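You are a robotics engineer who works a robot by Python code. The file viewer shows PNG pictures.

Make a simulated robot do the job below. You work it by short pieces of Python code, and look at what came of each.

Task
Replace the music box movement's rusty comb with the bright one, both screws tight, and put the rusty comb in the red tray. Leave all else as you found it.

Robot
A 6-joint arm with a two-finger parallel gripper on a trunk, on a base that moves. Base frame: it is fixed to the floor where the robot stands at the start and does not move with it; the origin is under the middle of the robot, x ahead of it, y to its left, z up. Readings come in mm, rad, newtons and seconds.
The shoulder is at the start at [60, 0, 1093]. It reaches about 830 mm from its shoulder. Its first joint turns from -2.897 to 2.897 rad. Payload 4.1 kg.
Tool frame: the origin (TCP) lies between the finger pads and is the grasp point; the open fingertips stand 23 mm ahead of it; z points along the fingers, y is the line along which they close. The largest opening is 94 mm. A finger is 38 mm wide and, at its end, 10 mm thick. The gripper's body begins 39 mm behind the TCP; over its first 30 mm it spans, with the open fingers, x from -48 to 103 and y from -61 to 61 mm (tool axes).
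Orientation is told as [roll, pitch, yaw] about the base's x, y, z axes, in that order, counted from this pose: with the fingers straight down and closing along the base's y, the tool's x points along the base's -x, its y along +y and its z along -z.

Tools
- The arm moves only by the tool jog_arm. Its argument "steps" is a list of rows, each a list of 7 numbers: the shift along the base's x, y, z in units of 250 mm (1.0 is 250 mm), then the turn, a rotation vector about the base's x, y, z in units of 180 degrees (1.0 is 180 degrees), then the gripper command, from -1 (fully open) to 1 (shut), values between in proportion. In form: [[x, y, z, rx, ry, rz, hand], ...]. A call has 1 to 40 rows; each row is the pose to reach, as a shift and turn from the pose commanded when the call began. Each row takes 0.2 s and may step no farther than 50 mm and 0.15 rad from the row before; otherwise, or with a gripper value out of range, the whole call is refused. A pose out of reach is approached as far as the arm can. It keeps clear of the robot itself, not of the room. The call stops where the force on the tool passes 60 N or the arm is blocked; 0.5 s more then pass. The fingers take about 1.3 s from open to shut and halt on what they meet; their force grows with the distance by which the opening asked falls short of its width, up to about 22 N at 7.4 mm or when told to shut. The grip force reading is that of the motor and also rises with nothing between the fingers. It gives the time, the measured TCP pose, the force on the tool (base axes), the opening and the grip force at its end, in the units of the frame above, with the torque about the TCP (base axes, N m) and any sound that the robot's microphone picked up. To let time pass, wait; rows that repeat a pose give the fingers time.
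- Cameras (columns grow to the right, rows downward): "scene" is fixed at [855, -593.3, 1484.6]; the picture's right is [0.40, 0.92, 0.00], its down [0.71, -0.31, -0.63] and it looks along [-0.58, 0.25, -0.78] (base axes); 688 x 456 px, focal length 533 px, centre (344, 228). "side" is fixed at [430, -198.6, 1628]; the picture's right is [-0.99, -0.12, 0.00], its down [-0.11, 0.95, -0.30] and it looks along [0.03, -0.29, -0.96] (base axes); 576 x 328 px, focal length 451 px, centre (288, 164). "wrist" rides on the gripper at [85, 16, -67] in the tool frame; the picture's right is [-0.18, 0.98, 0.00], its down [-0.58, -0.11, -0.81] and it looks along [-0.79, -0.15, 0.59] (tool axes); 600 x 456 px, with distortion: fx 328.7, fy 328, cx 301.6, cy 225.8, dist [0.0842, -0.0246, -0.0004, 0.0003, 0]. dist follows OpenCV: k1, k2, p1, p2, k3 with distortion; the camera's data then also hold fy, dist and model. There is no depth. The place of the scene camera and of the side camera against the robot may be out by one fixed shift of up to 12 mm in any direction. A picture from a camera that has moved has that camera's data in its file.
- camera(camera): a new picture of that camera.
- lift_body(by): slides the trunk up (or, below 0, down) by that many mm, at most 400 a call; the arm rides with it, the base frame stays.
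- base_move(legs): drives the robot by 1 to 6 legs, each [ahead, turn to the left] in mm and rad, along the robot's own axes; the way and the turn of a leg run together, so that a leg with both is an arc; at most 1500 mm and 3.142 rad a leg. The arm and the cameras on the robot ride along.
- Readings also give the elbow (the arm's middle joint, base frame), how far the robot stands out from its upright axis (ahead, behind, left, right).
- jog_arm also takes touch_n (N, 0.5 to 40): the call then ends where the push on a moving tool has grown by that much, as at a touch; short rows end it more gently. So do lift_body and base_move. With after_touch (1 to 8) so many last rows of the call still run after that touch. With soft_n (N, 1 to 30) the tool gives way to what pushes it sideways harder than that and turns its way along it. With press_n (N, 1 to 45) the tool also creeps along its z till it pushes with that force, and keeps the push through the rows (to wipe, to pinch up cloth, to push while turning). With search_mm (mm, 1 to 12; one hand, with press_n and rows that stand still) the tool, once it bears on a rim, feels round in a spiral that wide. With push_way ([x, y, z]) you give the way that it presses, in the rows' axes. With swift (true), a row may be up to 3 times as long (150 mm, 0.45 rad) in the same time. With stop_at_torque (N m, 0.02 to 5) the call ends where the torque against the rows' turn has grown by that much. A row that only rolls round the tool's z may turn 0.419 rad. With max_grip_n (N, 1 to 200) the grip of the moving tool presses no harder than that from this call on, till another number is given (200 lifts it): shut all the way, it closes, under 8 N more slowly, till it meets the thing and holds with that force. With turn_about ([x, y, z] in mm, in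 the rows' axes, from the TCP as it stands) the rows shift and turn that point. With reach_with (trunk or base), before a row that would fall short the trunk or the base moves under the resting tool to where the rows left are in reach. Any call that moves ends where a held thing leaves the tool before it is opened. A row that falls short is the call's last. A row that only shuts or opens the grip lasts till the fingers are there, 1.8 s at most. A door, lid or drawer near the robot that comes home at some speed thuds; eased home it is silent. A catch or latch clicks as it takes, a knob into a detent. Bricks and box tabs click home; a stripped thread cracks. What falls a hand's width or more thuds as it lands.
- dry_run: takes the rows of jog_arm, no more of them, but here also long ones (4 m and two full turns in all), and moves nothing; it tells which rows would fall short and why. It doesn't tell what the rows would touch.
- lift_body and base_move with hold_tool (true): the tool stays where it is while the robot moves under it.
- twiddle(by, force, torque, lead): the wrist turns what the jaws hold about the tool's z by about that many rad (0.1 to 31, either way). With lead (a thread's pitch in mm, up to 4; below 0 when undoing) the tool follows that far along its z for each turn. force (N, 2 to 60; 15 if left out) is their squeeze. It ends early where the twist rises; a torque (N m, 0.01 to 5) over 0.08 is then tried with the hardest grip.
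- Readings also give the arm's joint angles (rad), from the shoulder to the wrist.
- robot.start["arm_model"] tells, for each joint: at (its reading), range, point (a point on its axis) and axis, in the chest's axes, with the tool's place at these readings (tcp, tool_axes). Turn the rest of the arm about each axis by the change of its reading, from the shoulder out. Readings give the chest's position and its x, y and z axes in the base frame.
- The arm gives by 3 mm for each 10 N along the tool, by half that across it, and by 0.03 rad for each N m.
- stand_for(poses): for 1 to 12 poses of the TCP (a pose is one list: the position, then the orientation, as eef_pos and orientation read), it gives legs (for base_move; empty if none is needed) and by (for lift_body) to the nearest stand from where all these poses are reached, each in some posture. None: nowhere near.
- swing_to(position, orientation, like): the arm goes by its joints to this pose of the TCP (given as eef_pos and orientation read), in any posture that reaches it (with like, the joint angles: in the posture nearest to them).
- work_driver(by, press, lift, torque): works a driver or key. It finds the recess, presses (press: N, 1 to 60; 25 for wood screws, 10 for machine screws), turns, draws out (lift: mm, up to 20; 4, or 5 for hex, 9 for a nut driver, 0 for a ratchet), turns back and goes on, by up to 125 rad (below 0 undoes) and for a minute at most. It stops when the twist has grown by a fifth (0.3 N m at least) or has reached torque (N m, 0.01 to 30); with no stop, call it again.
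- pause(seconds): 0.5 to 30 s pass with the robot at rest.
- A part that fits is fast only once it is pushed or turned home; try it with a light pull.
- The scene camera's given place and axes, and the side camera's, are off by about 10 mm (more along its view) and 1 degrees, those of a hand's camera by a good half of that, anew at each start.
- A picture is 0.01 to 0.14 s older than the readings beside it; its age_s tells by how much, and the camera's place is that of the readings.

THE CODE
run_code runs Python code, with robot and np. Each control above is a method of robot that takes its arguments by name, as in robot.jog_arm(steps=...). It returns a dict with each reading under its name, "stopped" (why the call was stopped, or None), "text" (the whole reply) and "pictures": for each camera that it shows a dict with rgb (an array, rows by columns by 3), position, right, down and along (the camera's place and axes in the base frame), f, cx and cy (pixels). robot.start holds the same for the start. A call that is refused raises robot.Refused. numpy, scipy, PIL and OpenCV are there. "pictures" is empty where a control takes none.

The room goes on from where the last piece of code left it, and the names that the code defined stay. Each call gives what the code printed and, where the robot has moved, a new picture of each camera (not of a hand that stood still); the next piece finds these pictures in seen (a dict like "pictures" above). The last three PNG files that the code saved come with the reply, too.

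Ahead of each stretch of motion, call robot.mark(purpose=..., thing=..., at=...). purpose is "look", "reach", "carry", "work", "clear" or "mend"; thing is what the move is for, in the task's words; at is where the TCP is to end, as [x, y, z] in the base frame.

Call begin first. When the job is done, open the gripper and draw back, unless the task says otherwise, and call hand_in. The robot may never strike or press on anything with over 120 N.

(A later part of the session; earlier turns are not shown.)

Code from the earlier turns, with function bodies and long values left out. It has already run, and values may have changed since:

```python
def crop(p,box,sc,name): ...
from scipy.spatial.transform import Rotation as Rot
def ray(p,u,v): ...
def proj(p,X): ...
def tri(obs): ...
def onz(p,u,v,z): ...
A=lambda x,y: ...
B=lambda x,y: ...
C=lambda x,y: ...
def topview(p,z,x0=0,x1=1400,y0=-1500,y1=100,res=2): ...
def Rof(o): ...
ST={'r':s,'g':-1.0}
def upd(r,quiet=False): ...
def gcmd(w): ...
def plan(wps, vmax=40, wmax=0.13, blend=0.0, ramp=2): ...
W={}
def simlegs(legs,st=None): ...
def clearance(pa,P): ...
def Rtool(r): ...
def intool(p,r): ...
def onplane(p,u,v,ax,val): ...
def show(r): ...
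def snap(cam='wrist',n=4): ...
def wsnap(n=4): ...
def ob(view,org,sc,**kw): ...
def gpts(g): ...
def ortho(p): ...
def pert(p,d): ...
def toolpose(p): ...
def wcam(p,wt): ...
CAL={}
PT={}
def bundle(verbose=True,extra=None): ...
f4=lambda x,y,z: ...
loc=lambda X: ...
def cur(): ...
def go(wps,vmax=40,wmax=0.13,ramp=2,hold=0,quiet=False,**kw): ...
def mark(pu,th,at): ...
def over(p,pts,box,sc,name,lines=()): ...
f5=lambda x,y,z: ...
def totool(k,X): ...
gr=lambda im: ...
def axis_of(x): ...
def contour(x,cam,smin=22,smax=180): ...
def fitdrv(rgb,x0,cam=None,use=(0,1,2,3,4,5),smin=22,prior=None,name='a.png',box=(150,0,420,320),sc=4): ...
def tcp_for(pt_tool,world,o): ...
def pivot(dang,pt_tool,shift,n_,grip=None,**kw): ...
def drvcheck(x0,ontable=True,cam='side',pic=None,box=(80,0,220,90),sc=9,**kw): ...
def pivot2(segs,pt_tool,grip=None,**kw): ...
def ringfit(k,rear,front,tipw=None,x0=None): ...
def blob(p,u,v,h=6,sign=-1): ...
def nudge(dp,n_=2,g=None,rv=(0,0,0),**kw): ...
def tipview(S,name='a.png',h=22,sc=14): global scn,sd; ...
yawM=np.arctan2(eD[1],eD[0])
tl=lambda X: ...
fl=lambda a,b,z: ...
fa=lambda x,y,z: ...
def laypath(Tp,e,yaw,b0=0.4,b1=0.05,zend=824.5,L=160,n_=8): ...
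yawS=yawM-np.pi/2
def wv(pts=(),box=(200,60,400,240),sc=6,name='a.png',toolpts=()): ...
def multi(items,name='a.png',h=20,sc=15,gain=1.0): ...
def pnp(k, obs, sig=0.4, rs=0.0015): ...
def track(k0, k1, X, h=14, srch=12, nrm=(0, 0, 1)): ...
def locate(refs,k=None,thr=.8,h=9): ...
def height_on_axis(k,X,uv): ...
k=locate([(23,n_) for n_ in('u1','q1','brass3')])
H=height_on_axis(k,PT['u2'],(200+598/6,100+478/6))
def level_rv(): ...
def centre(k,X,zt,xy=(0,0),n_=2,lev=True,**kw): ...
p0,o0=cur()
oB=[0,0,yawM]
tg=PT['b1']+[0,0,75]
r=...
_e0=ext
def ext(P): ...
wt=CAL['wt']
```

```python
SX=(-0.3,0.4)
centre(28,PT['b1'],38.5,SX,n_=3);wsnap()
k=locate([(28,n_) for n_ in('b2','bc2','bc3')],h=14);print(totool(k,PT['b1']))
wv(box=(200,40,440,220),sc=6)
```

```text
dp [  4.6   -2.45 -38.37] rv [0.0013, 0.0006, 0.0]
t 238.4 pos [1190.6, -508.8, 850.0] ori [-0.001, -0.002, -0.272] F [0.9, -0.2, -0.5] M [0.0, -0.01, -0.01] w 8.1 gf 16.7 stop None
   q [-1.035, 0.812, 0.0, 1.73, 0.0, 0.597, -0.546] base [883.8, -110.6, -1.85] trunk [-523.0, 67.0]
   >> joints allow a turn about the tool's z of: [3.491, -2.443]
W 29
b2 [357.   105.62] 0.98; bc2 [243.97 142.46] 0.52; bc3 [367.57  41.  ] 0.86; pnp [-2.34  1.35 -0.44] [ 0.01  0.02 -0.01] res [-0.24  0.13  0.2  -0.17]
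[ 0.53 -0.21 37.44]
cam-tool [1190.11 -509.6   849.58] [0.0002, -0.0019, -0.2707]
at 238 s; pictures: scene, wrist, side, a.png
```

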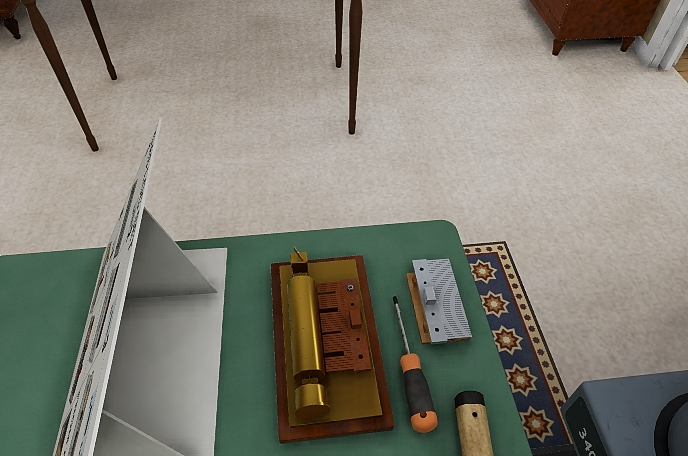

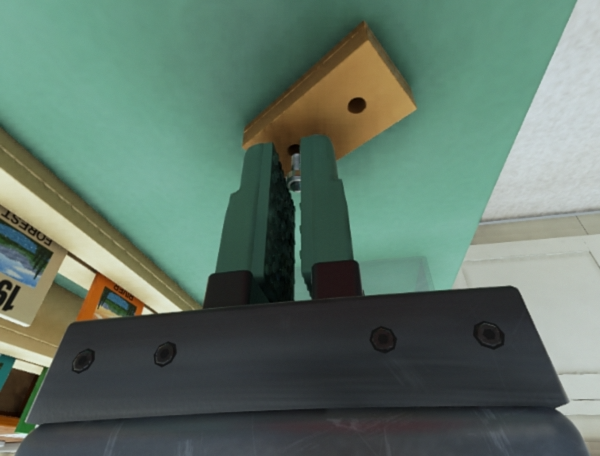

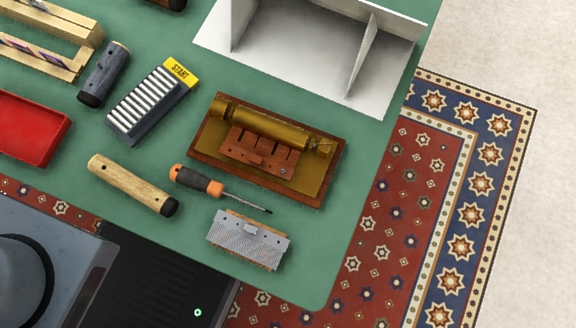

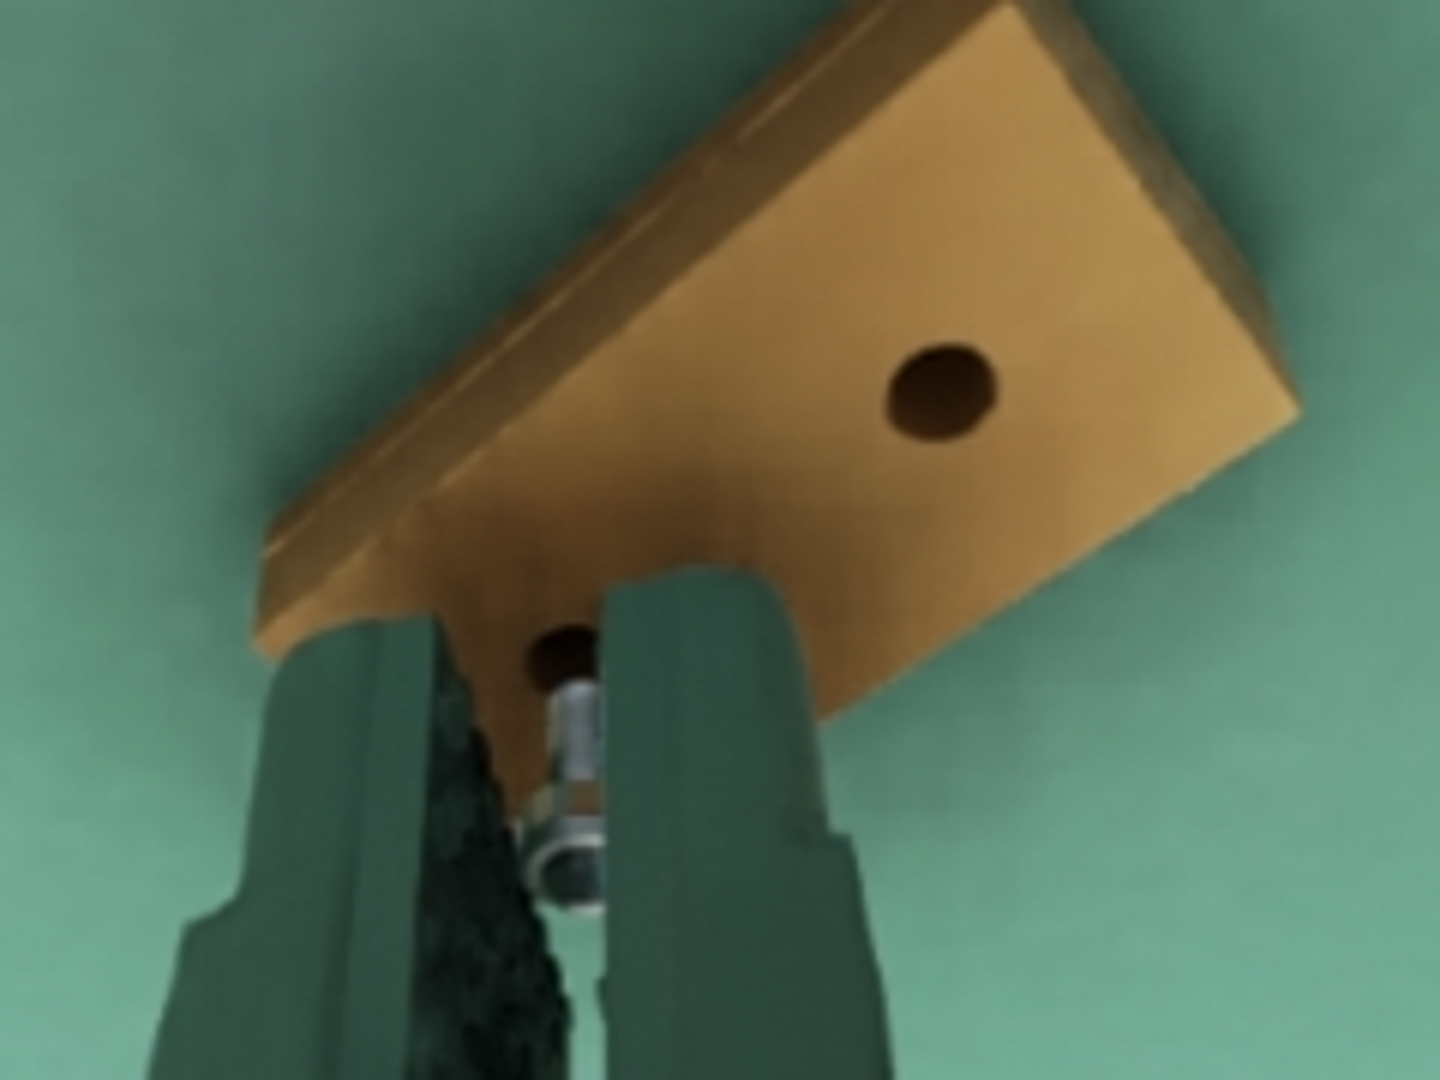

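```python
ob(29,(200,40),6,b1=(576,663),b2=(941,392),bc2=(252,644),bc3=(1008,3),bc4=(1303,410));ob(28,(150,0),5,bc4=(1233,334))
bundle(False,ext);wt=CAL['wt'];q=totool(29,PT['b1']);print(q,totool(28,PT['b1']),PT['b1'])
R,t=toolpose(W[29]);dxy=R@np.array([q[0]-SX[0],q[1]-SX[1],0]);dxy[2]=0
def lower(dxy,depth,step=1.5,tn=2,back=None,**kw):
    n_=int(np.ceil(depth/step));rows=[[*((dxy+[0,0,-depth*i/n_])/250),0,0,0,ST['g']] for i in range(1,n_+1)]
    if back: rows.append([*((dxy+[0,0,-depth+back])/250),0,0,0,ST['g']]);kw['after_touch']=1
    return upd(robot.jog_arm(steps=[[float(v) for v in a] for a in rows],touch_n=tn,**kw))
r=lower(dxy,13);wsnap()
k=locate([(29,n_) for n_ in('b2','bc4','bc3')],h=14);print(totool(k,PT['b1']))
wv(box=(200,40,440,220),sc=6)
```

```text
[ 1.09 -0.03 36.98] [-5.02 -0.54 76.62] [1187.73 -508.63  812.15]
t 240.7 pos [1187.1, -511.0, 838.6] ori [-0.001, -0.002, -0.272] F [-1.2, 0.3, 1.8] M [0.0, -0.01, 0.01] w 8.1 gf 16.0 stop stopped in row 9: the force on the tool changed by as much as was asked; the commanded pose now lies on the row's line, as far along as the tool got
   q [-1.03, 0.836, 0.0, 1.726, 0.0, 0.576, -0.55] base [883.8, -110.6, -1.85] trunk [-523.0, 67.0]
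   >> joints allow a turn about the tool's z of: [3.491, -2.443] | stopped in row 9: the force on the tool changed by as much as was asked; the commanded pose now lies on the row's line, as far along as the tool got
W 30
b2 [365.07 129.05] 0.99; bc4 [427.49 131.58] 0.99; bc3 [378.39  65.79] 0.99; pnp [-1.1   1.29  0.12] [0.01 0.01 0.03] res [ 0.04  0.01  0.26 -0.04 -0.23  0.  ]
[-1.12  1.61 26.29]
cam-tool [1187.25 -511.21  838.33] [-0.0006, -0.0024, -0.2726]
at 241 s; pictures: scene, wrist, side, a.png
```

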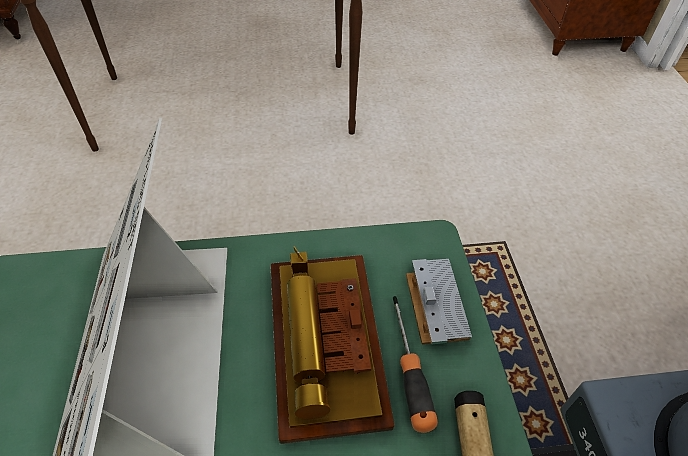

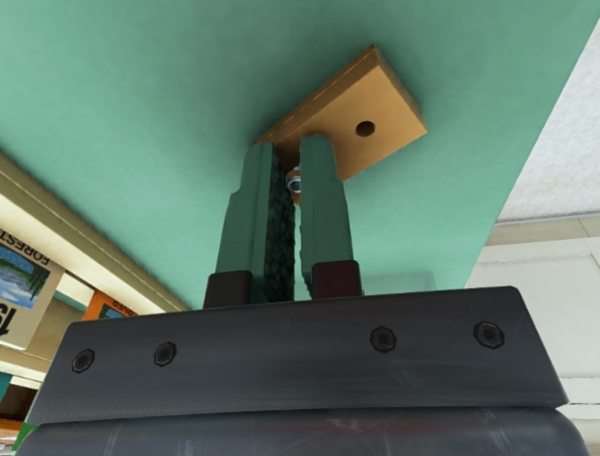

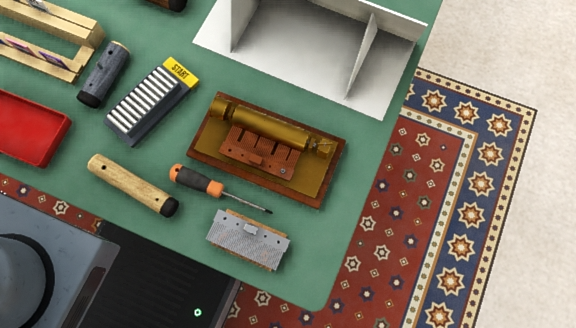

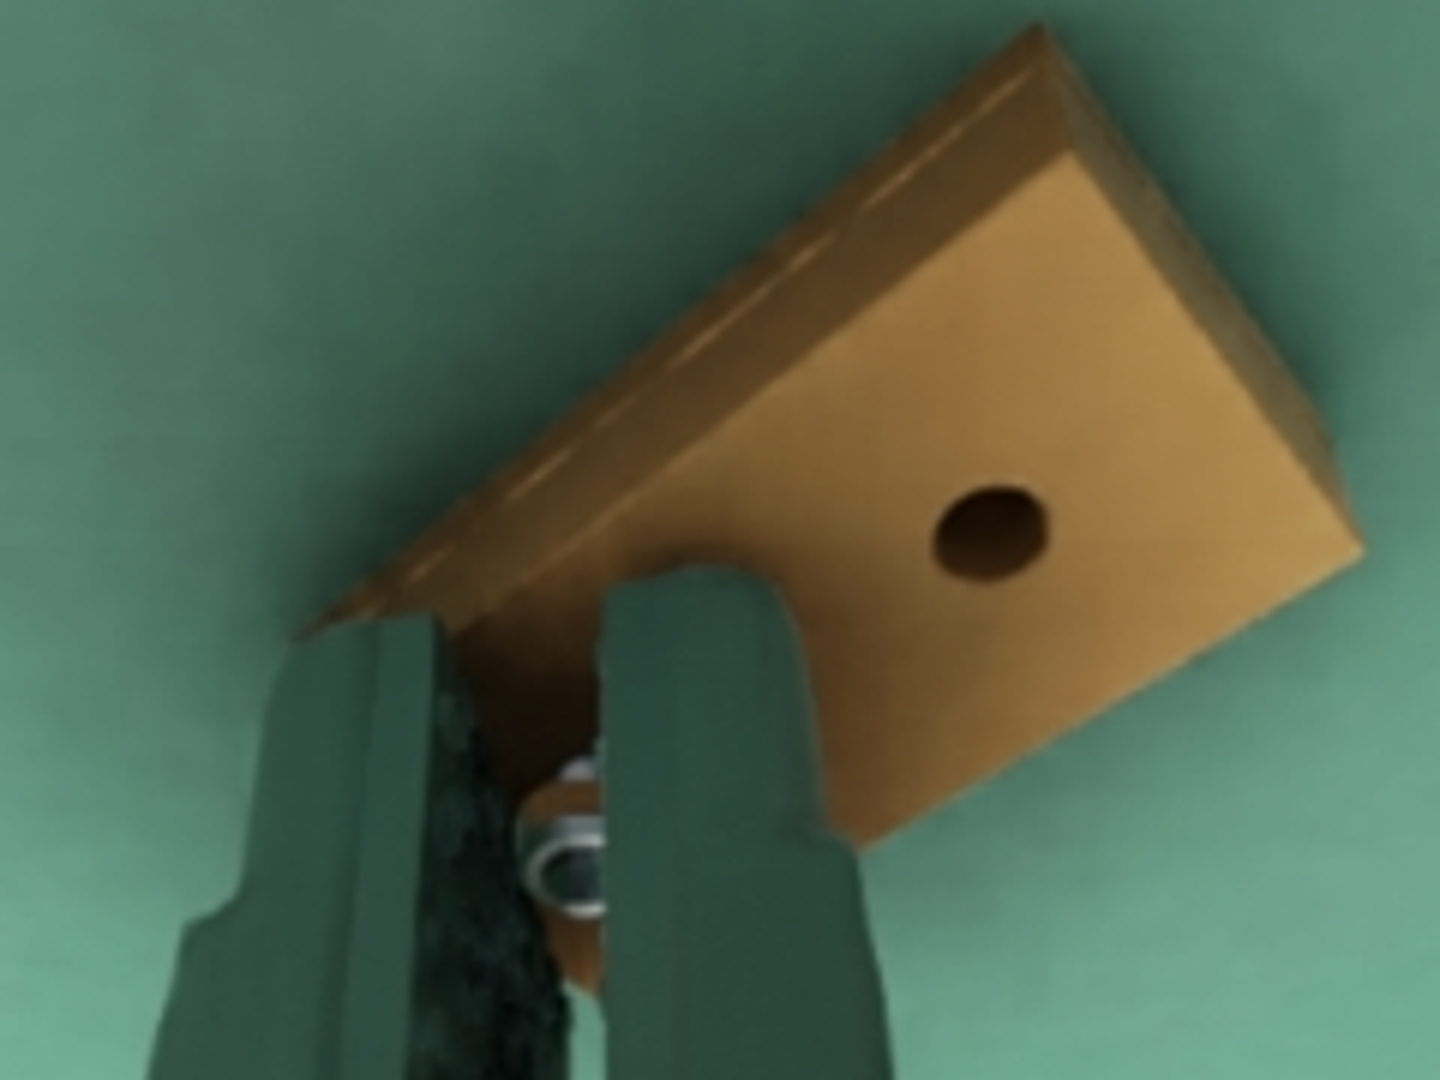

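```python
p0,o0=cur();B1pose=p0.copy()
mark('clear','screw',p0+[0,0,30])
ST['g']=gcmd(18)
r=upd(robot.jog_arm(steps=[[0,0,0,0,0,0,ST['g']]]+plan([(p0+[0,0,30],None,None)],vmax=15,ramp=1)));wsnap(2)
wv(box=(200,40,440,220),sc=5,name='b.png')
tg=PT['u1']+[0,0,30]
mark('reach','screw',PT['u1']+[0,0,19.5])
r=go([(p0+[-30,5,100],None,None),(tg+[50,0,55],[0,0,yawS],None),(tg+[0,0,20],None,None),(tg,None,None)],vmax=42,ramp=2)
wsnap();k=locate([(23,n_) for n_ in('u1','q1','rc1','rc2')]+[(26,'q2')]);print(totool(k,PT['u1']))
wv(box=(100,20,580,260),sc=3.5)
```

```text
t 242.1 pos [1185.7, -510.2, 869.8] ori [-0.001, -0.002, -0.272] F [0.5, 0.1, -0.7] M [0.0, 0.04, -0.01] w 18.0 gf 0.0 stop None
   q [-1.03, 0.761, 0.0, 1.749, 0.0, 0.628, -0.55] base [883.8, -110.6, -1.85] trunk [-523.0, 67.0]
   >> joints allow a turn about the tool's z of: [3.491, -2.443]
W 31
cam-tool [1187.29 -510.94  868.44] [-0.0002, -0.0026, -0.2721]
t 246.8 pos [481.9, -416.0, 884.4] ori [0.002, 0.007, -1.848] F [-0.7, 0.5, 0.6] M [-0.01, -0.04, 0.02] w 18.0 gf 0.1 stop None
   q [0.714, 0.707, 0.0, 1.794, -0.003, 0.646, -0.714] base [883.8, -110.6, -1.85] trunk [-523.0, 67.0]
   >> joints allow a turn about the tool's z of: [3.665, -2.269]
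W 32
u1 [290.98 167.63] 0.7; q1 [368.12 149.97] 0.38; rc1 [241.52 138.65] 0.83; q2 [504.18 131.15] 0.36; pnp [ 1.49 -1.94  0.37] [-0.02 -0.01  0.02] res [0.09 0.04]
[ 0.77 -1.85 30.68]
cam-tool [ 479.29 -416.16  884.14] [0.0042, 0.0059, -1.8469]
at 247 s; pictures: scene, wrist, side, b.png, a.png
```

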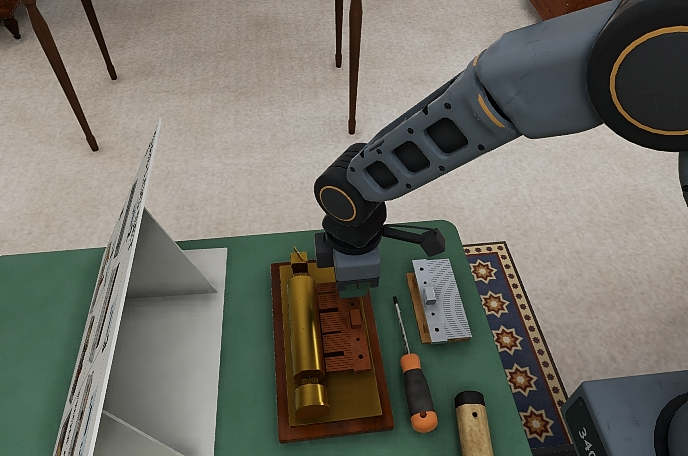

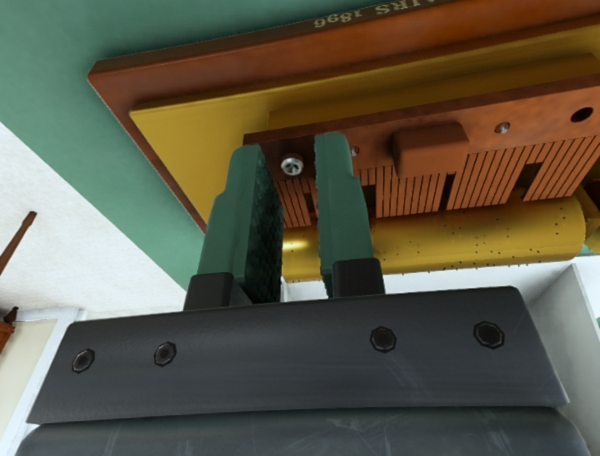

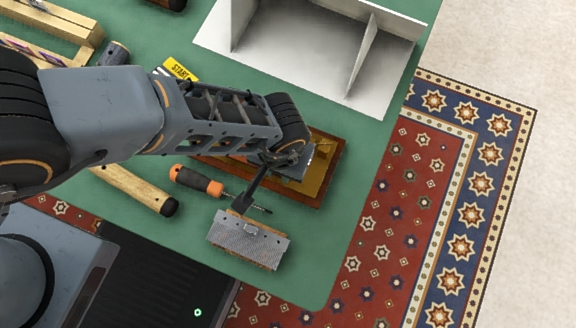

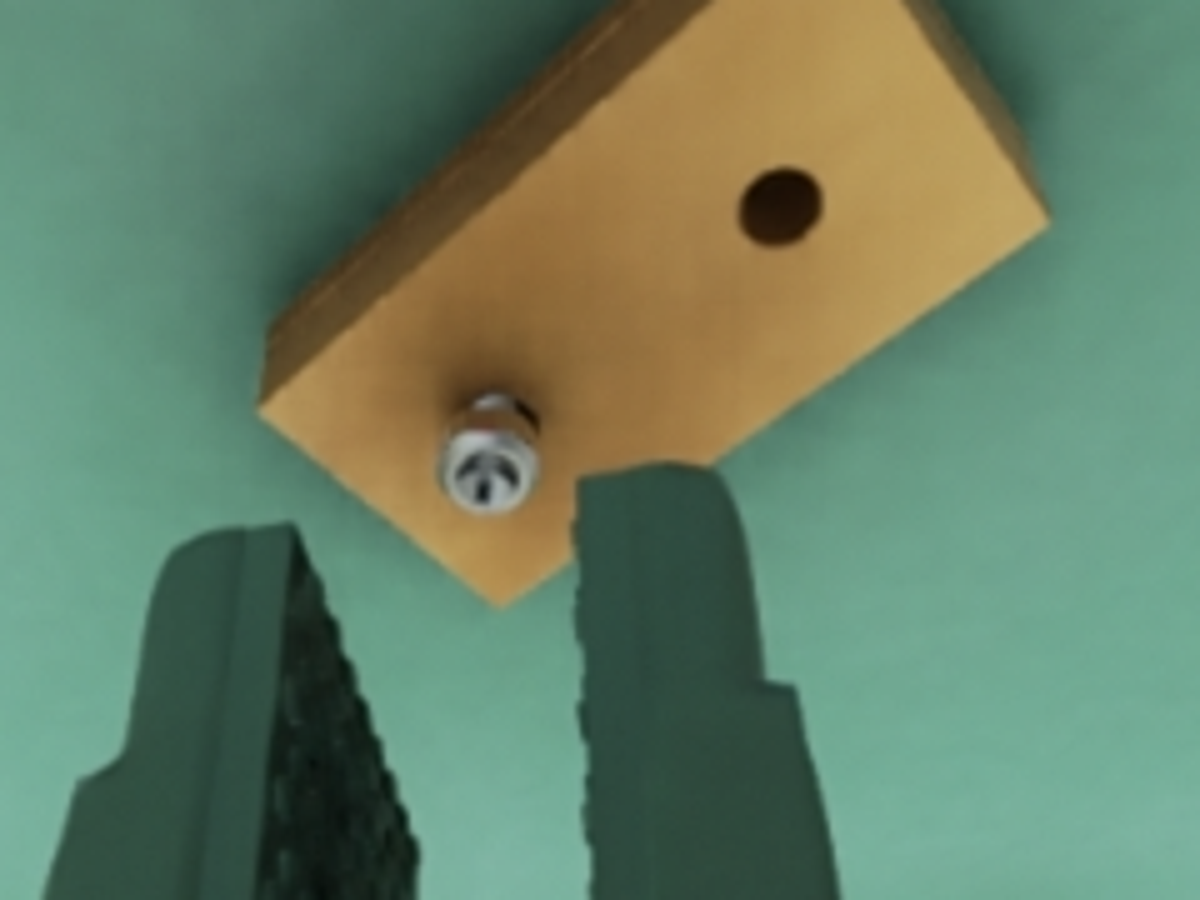

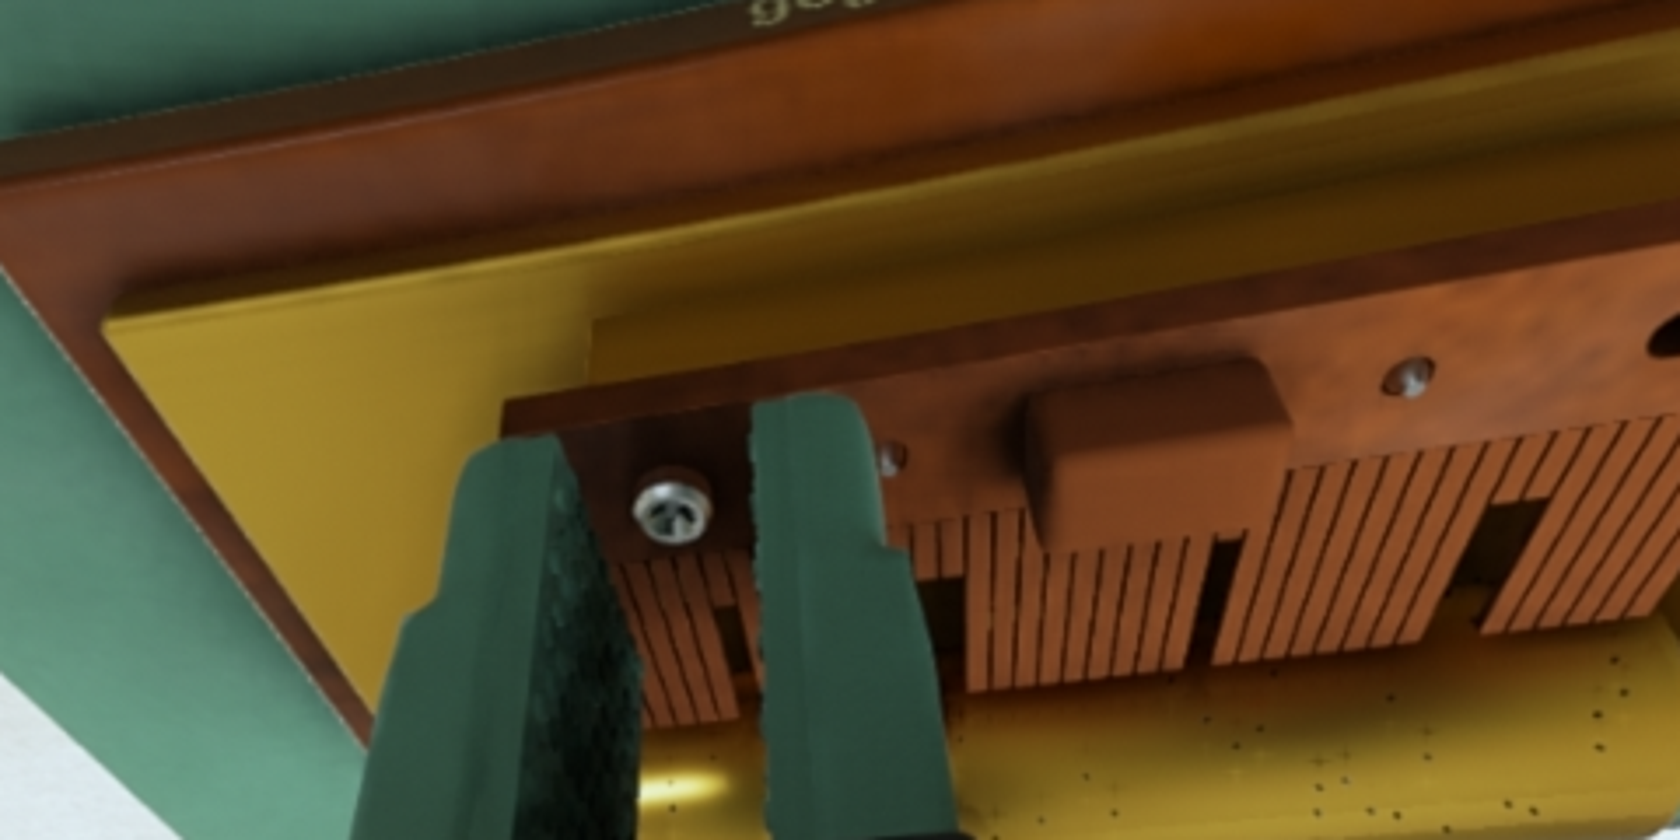

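```python
ob(32,(100,20),3.5,u1=(672,520),p2=(1408,376),q2=(1413,388),brass1=(101,327))
ob(32,(0,0),1,o2=blob(W[32],582,114.5,13));ob(27,(240,110),8,o2=(468,244))
_e1=ext
def ext(P): return _e1(P)+[(P['o2'][2]-P['p2'][2])/.1,*((P['o2']-P['u2'])[:2]/.3)]
bundle(False,ext);wt=CAL['wt'];print(totool(32,PT['u1']),PT['u1'],PT['p1'],PT['q1'],wt['position'])
centre(32,PT['u1'],20.0,n_=3);wsnap()
k=locate([(32,n_) for n_ in('u1','q2','brass1','wood1')]);print(totool(k,PT['u1']),totool(k,PT['q1']))
```

```text
[-1.61 -2.04 29.66] [ 479.07 -416.61  854.15] [ 503.2  -423.34  849.15] [ 503.18 -423.33  851.22] [ 89.37  18.7  -67.74]
dp [-2.25 -0.84 -9.67] rv [-0.0054, 0.0048, 0.0]
t 247.7 pos [479.3, -417.3, 873.4] ori [0.003, -0.004, -1.85] F [0.2, -0.8, -0.1] M [0.01, 0.01, 0.01] w 18.0 gf 0.0 stop None
   q [0.716, 0.733, 0.0, 1.787, 0.005, 0.62, -0.721] base [883.8, -110.6, -1.85] trunk [-523.0, 67.0]
   >> joints allow a turn about the tool's z of: [3.665, -2.269]
W 33
u1 [295.83 183.09] 0.87; q2 [524.02 141.18] 0.95; brass1 [122.3  124.14] 0.99; wood1 [76.3  88.71] 0.99; pnp [ 0.1  -0.66 -0.28] [-0.04 -0.21 -0.27] res [ 0.05 -0.35 -0.07  1.01  0.23 -0.24 -0.13 -0.58]
[ 0.57  0.04 19.51] [ 0.77 25.05 22.58]
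at 248 s; pictures: scene, wrist, side
```

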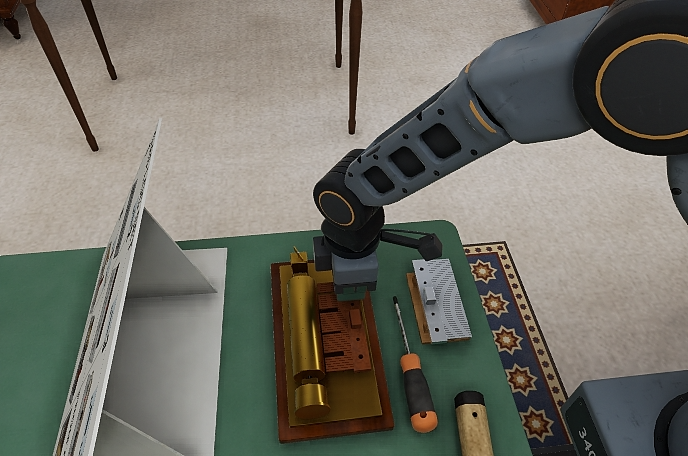

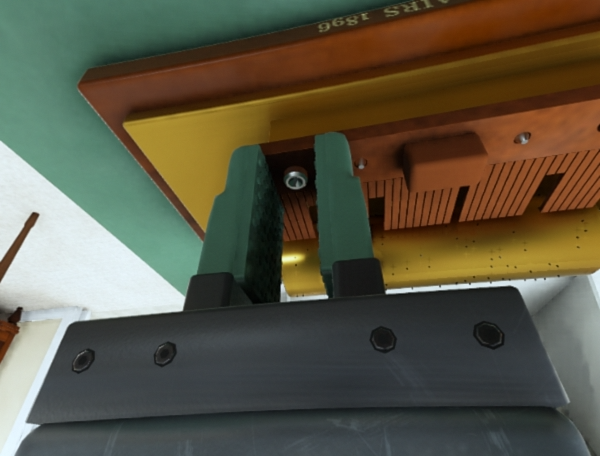

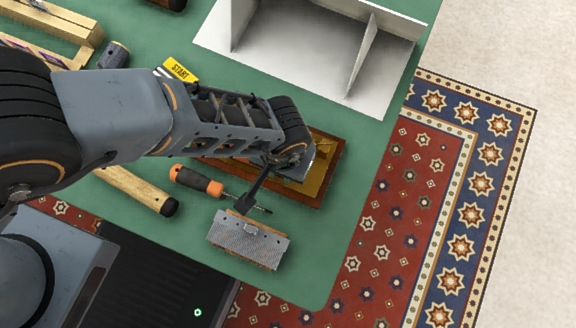

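```python
mark('work','screw',cur()[0]+[0,0,8])
r=upd(robot.twiddle(by=-30,force=15,lead=-0.8))
wsnap();wv(box=(200,100,400,260),sc=6)
```

```text
t 298.9 pos [477.5, -416.3, 881.4] ori [-0.003, -0.007, 0.101] F [0.6, 0.9, 0.5] M [0.01, 0.0, 0.01] w 8.1 gf 14.4 stop it has come off its thread and is still held
   q [0.721, 0.717, 0.0, 1.785, 0.012, 0.642, -2.683] base [883.8, -110.6, -1.85] trunk [-523.0, 67.0]
   >> fingers rolled: -23.911 | strokes: 9 | stopped: it has come off its thread and is still held
W 34
cam-tool [ 478.79 -416.62  879.87] [-0.0014, -0.0074, 0.1015]
at 299 s; pictures: scene, wrist, side, a.png
```

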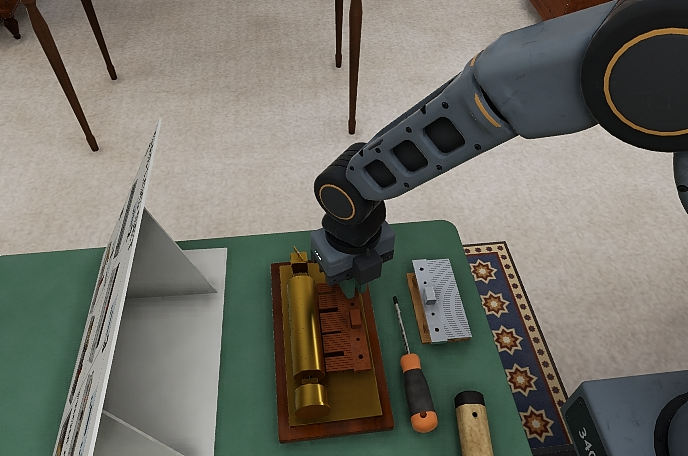

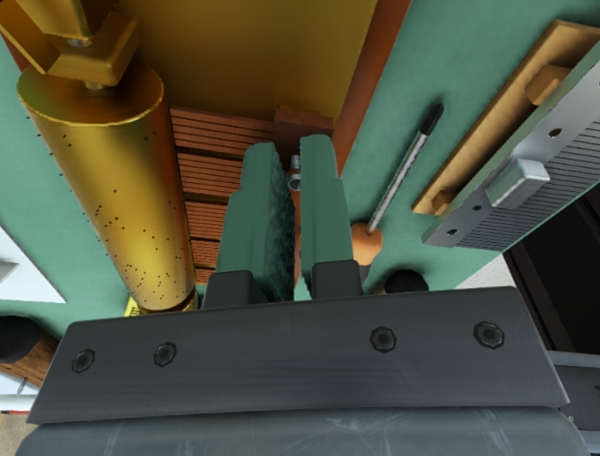

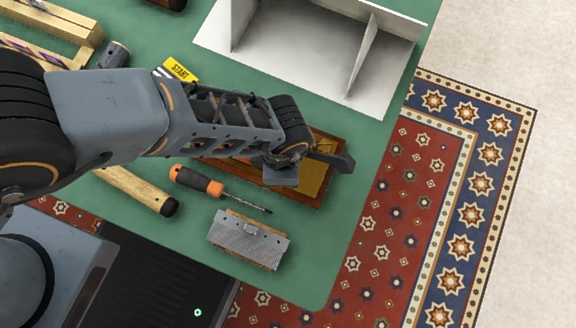

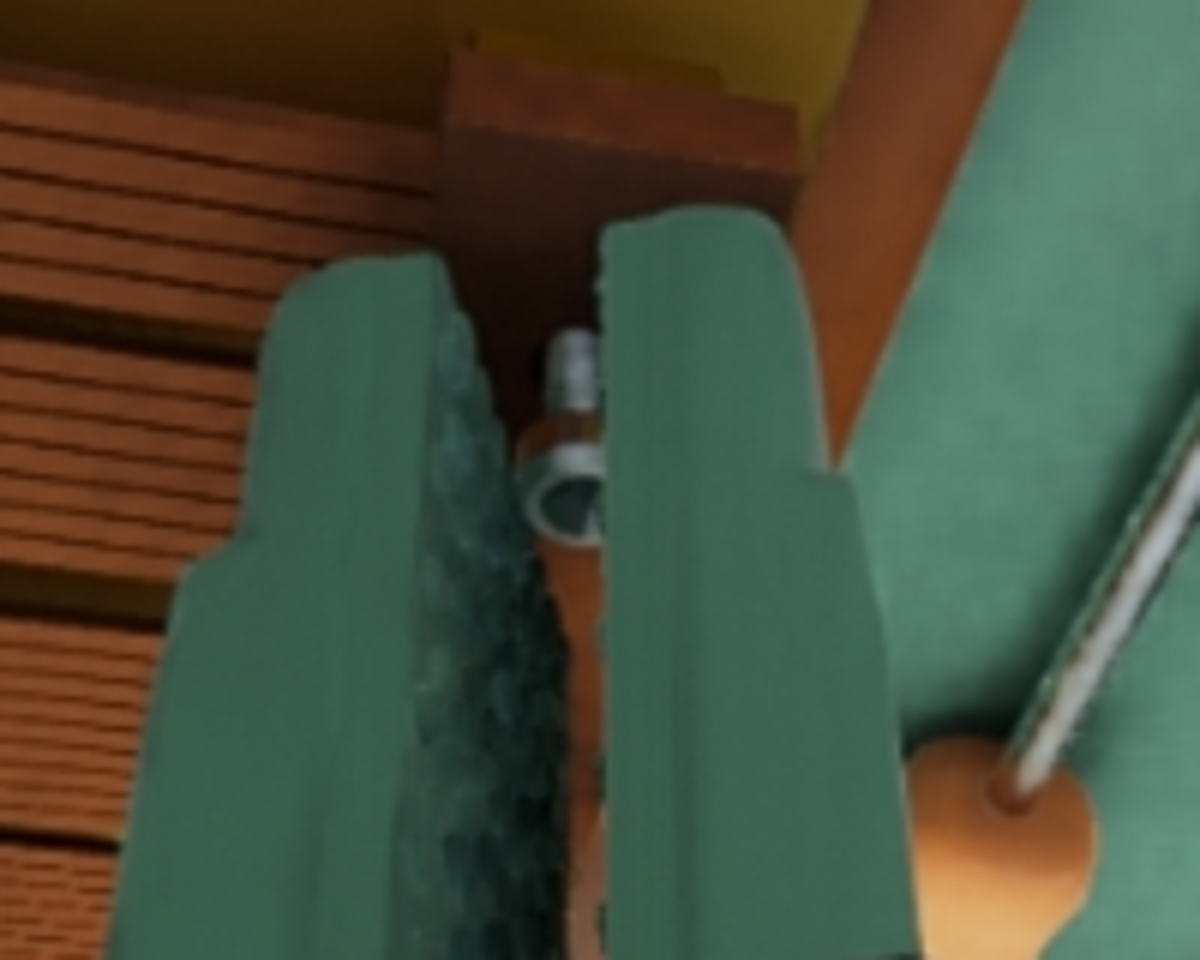

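```python
ST['yaw']=0.1;ST['g']=1.0;p0,o0=cur()
tg=PT['b2']+[0,0,42]
mark('carry','screw',PT['b2']+[0,0,27])
r=go([(p0+[0,0,14],None,None)],vmax=5,ramp=0)
if r['grip_width']>6:
    r=go([(p0+[0,0,55],None,None),(tg+[-50,5,78],oB,None),(tg+[0,0,25],None,None),(tg,None,None)],vmax=42,ramp=2)
    wsnap();k=locate([(29,n_) for n_ in('bc3','bc2','bc4','b2')],h=14);print(totool(k,PT['b2']))
    wv(box=(180,50,420,230),sc=6)
```

```text
t 300.0 pos [479.1, -415.9, 895.1] ori [-0.003, -0.007, 0.101] F [-0.6, -0.4, 0.1] M [-0.03, 0.01, 0.01] w 8.1 gf 13.8 stop None
   q [0.721, 0.681, 0.0, 1.796, 0.01, 0.67, -2.681] base [883.8, -110.6, -1.85] trunk [-523.0, 67.0]
   >> joints allow a turn about the tool's z of: [5.585, -0.349]
t 304.6 pos [1180.3, -481.3, 853.7] ori [-0.003, -0.004, -0.274] F [-0.5, -0.2, -0.8] M [-0.05, -0.04, -0.03] w 8.1 gf 13.7 stop None
   q [-1.065, 0.745, 0.0, 1.85, -0.003, 0.541, -0.51] base [883.8, -110.6, -1.85] trunk [-523.0, 67.0]
   >> joints allow a turn about the tool's z of: [3.491, -2.443]
W 35
bc3 [295.9   95.53] 0.84; bc2 [200.76 177.77] 0.56; bc4 [348.21 145.87] 0.64; b2 [295.35 143.21] 0.6; pnp [-0.77  1.82 -0.97] [0.02 0.01 0.01] res [ 0.05 -0.06]
[ 2.13  0.33 39.89]
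cam-tool [1181.81 -482.45  853.29] [-0.0028, -0.0038, -0.2723]
at 305 s; pictures: scene, wrist, side, a.png
```

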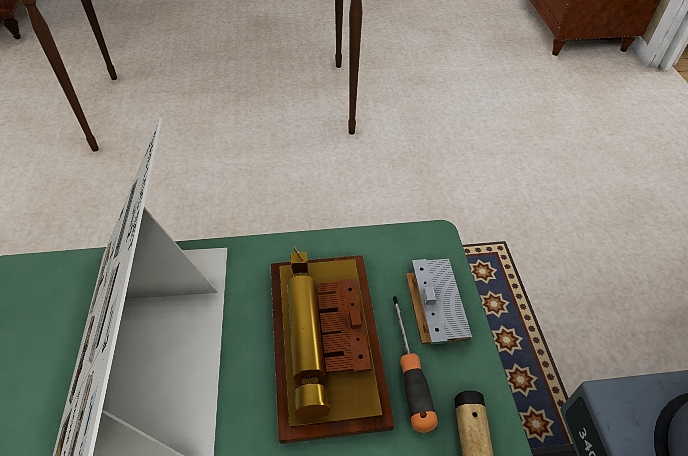

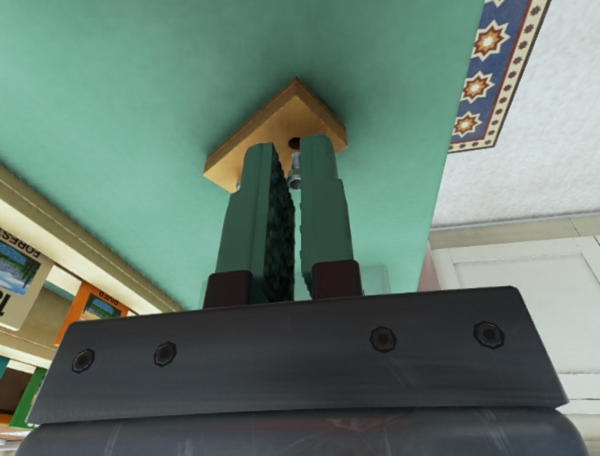

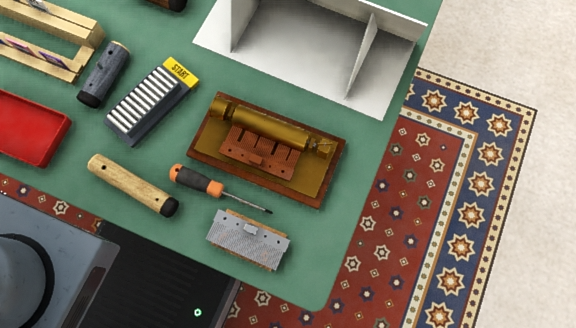

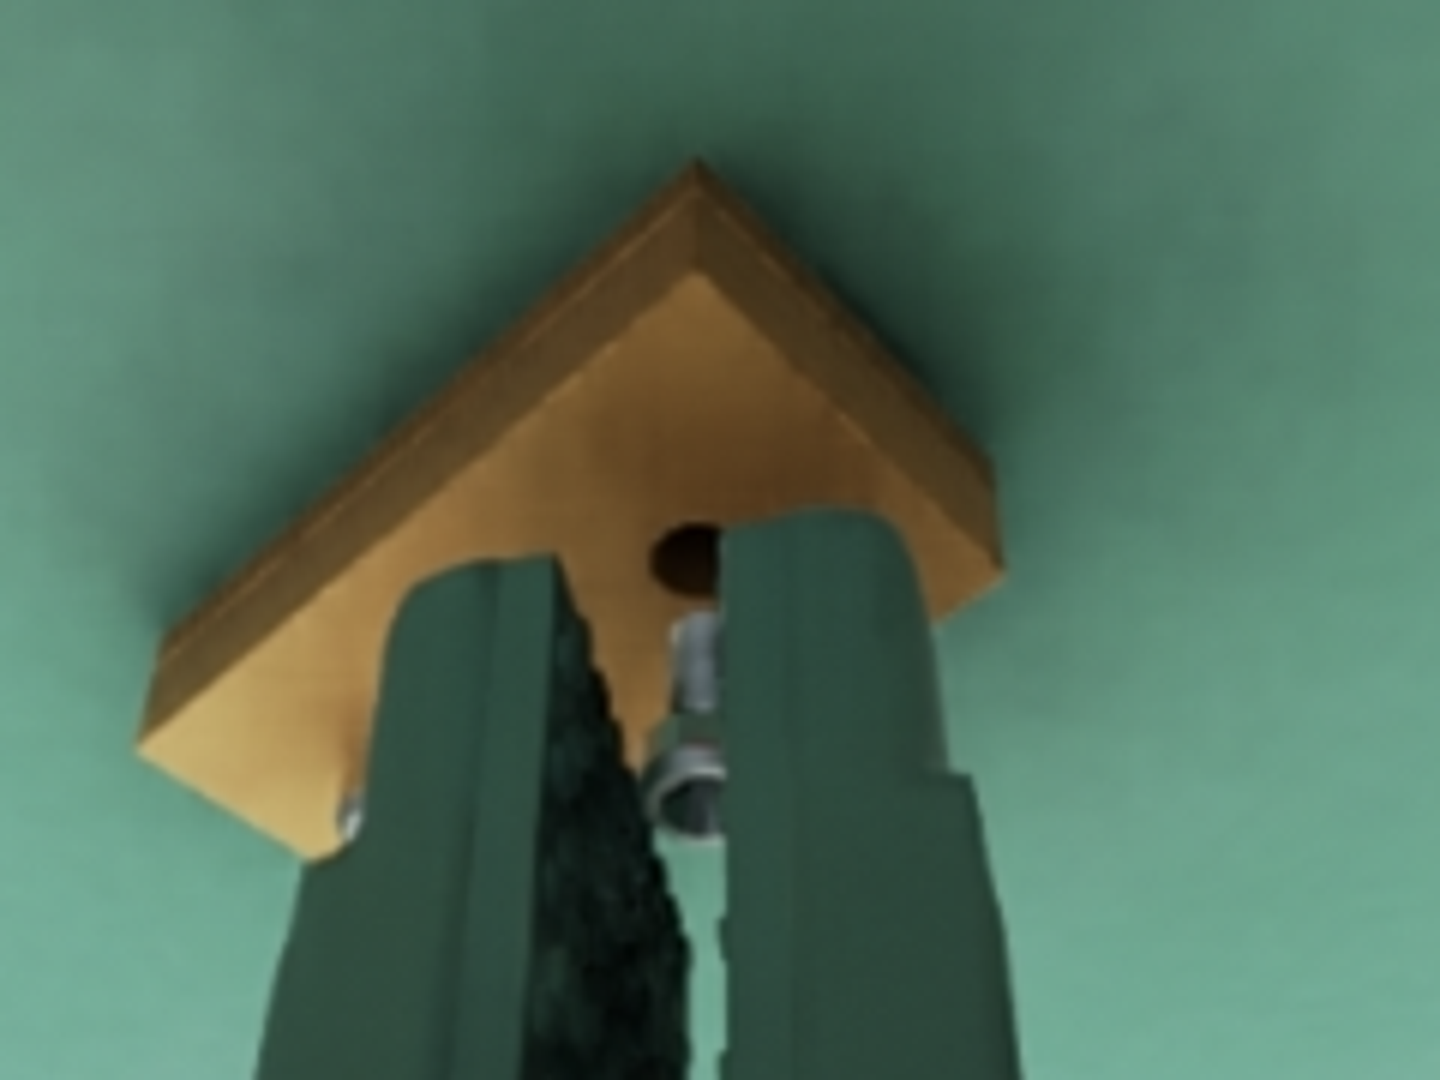

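```python
def pnp2(k,org,sc,**kw): pnp(k,[(n_,(org[0]+x/sc,org[1]+y/sc)) for n_,(x,y) in kw.items()])
pnp2(35,(180,50),6,b2=(697,560),bc3=(697,271),bc2=(135,749),bc4=(1007,574))
q=totool(35,PT['b2']);print(q)
R,t=toolpose(W[35]);dxy=R@np.array([q[0]-0.2,q[1]-0.3,0]);dxy[2]=0;print(dxy)
r=lower(dxy*0.85,q[2]-24.5);wsnap()
k=locate([(35,n_) for n_ in('bc3','bc2')],h=14);print(totool(k,PT['b2']))
wv(box=(180,50,420,230),sc=6)
```

```text
pnp [-1.85  2.36  0.95] [0.01 0.02 0.01] res [ 0.06 -0.22 -0.12  0.29 -0.35  0.08  0.46 -0.23]
[ 0.94  0.11 41.81]
[-0.76  0.02  0.  ]
t 307.6 pos [1180.7, -480.3, 840.0] ori [-0.003, -0.004, -0.274] F [0.5, 0.7, 0.3] M [0.02, 0.0, 0.01] w 8.1 gf 14.1 stop stopped in row 12: the force on the tool changed by as much as was asked; the commanded pose now lies on the row's line, as far along as the tool got
   q [-1.063, 0.78, 0.0, 1.848, -0.003, 0.508, -0.511] base [883.8, -110.6, -1.85] trunk [-523.0, 67.0]
   >> joints allow a turn about the tool's z of: [3.491, -2.443] | stopped in row 12: the force on the tool changed by as much as was asked; the commanded pose now lies on the row's line, as far along as the tool got
W 36
bc3 [295.55 121.76] 0.7; bc2 [197.69 202.7 ] 0.99; pnp [-0.82  0.12 -0.82] [ 0.01  0.01 -0.01] res [-0.01 -0.05]
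[-0.88  0.   26.49]
cam-tool [1179.11 -479.6   839.71] [-0.0044, -0.0038, -0.2716]
at 308 s; pictures: scene, wrist, side, a.png
```

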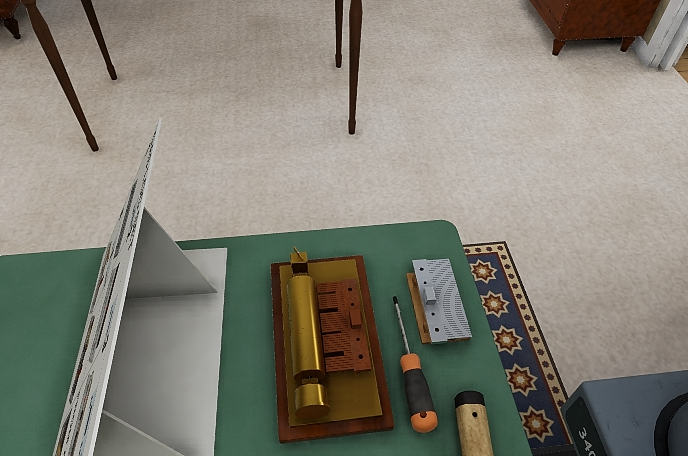

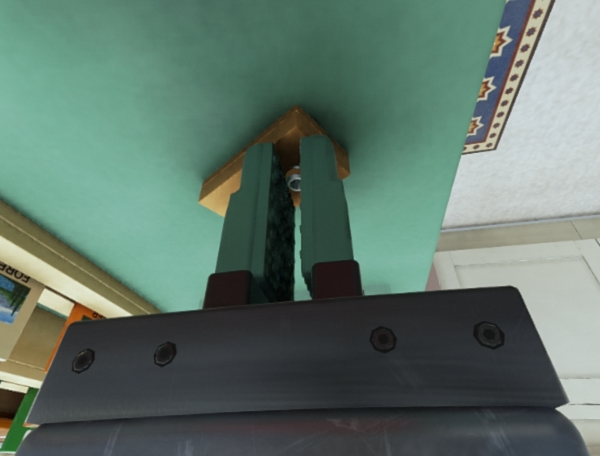

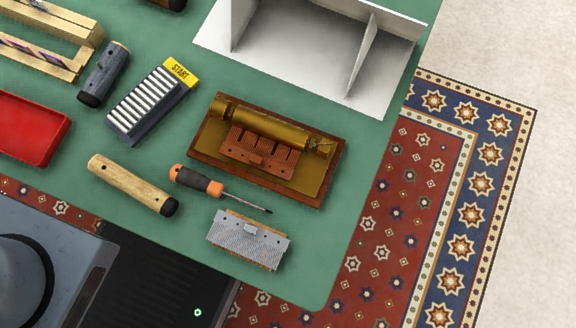

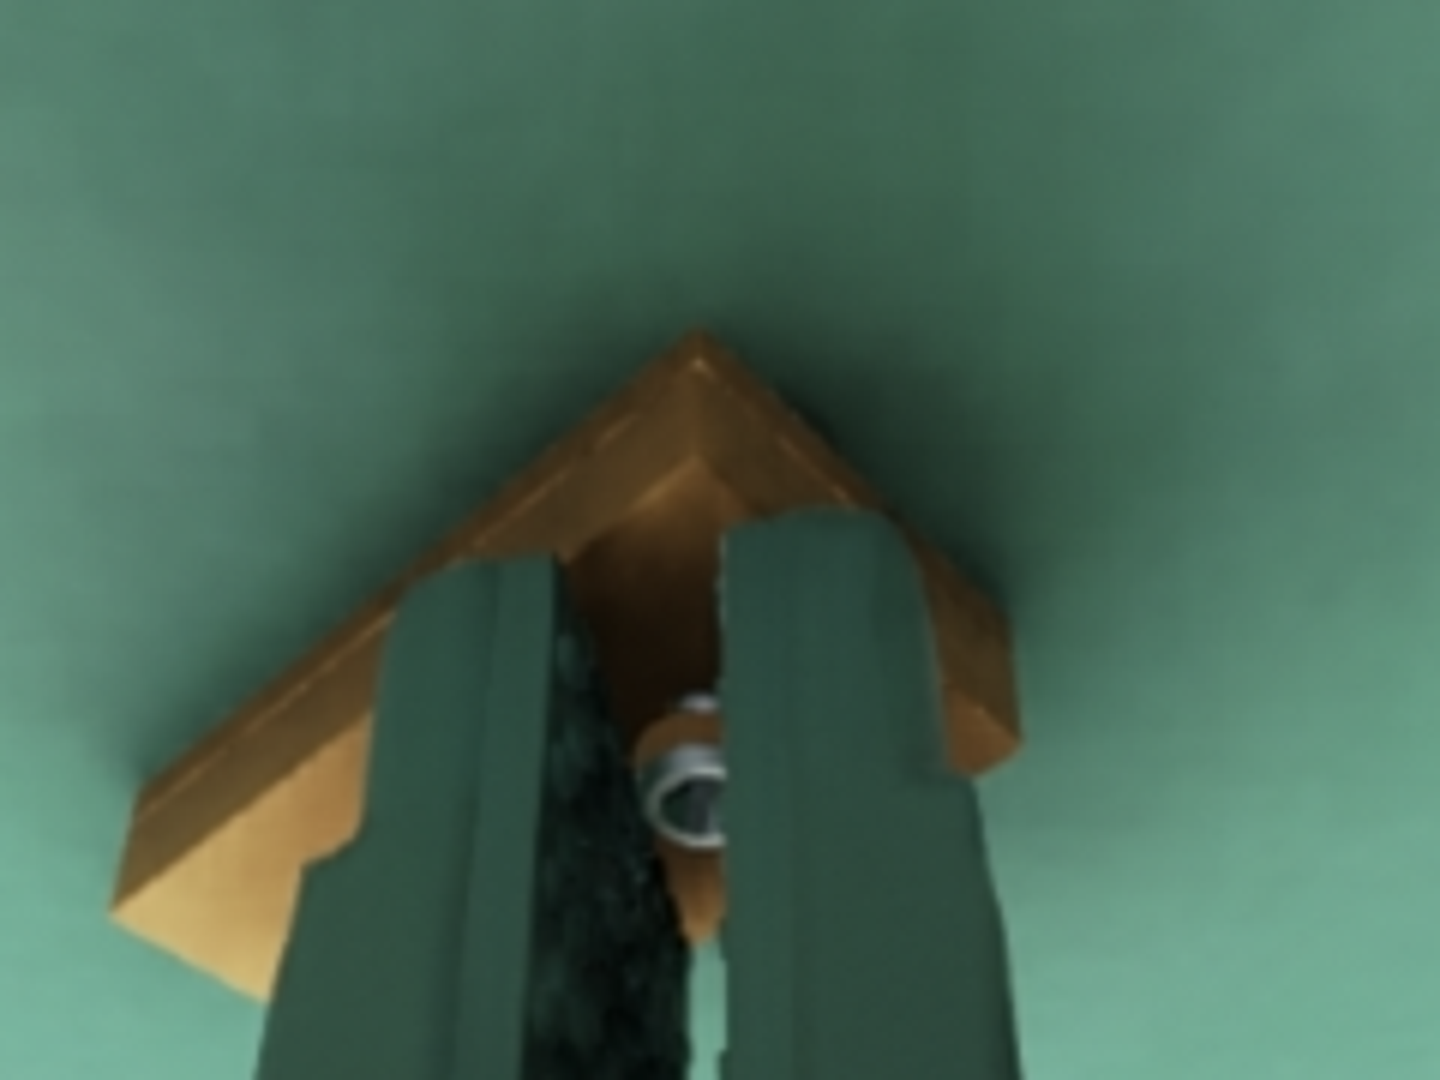

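```python
p0,o0=cur();B2pose=p0.copy()
mark('clear','screw',p0+[0,0,30])
ST['g']=gcmd(15)
r=upd(robot.jog_arm(steps=[[0,0,0,0,0,0,ST['g']]]+plan([(p0+[0,0,40],None,None)],vmax=18,ramp=1)));wsnap(2)
wv(box=(180,40,420,220),sc=5,name='b.png')
LUG=(PT['p1']+PT['p2'])/2;eD=PT['u2']-PT['u1'];eD[2]=0;eD/=np.linalg.norm(eD);eN=np.array([-eD[1],eD[0],0]);yawM=float(np.arctan2(eD[1],eD[0]));oB=[0,0,yawM];print(yawM)
tg=LUG+[0,0,50]
mark('reach','rusty comb',LUG+[0,0,25])
r=go([(p0+[-30,5,105],None,None),(tg+[50,0,45],oB,gcmd(28)),(tg,None,None)],vmax=42,ramp=2)
wsnap();wv([PT['p1'],PT['p2'],LUG+[0,0,12],np.r_[PT['u1'][:2],LUG[2]]],box=(100,0,500,300),sc=4)
```

```text
t 309.5 pos [1177.7, -479.6, 879.2] ori [-0.003, -0.004, -0.274] F [-1.0, -0.1, 0.5] M [0.01, 0.01, 0.02] w 15.2 gf 0.1 stop None
   q [-1.063, 0.677, 0.0, 1.874, -0.003, 0.585, -0.513] base [883.8, -110.6, -1.85] trunk [-523.0, 67.0]
   >> joints allow a turn about the tool's z of: [3.491, -2.443]
W 37
cam-tool [1178.55 -480.53  880.28] [-0.0042, -0.0046, -0.272]
-0.2744168510528054
t 313.7 pos [528.8, -429.7, 899.9] ori [0.005, 0.0, -0.278] F [-0.8, 0.1, 0.8] M [0.0, 0.01, 0.02] w 27.1 gf 0.0 stop None
   q [0.627, 0.6, 0.0, 1.934, -0.007, 0.611, -2.192] base [883.8, -110.6, -1.85] trunk [-523.0, 67.0]
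   >> joints allow a turn about the tool's z of: [5.061, -0.698]
W 38
cam-tool [ 529.71 -429.89  899.43] [0.0069, 0.0008, -0.2769]
at 314 s; pictures: scene, wrist, side, b.png, a.png
```

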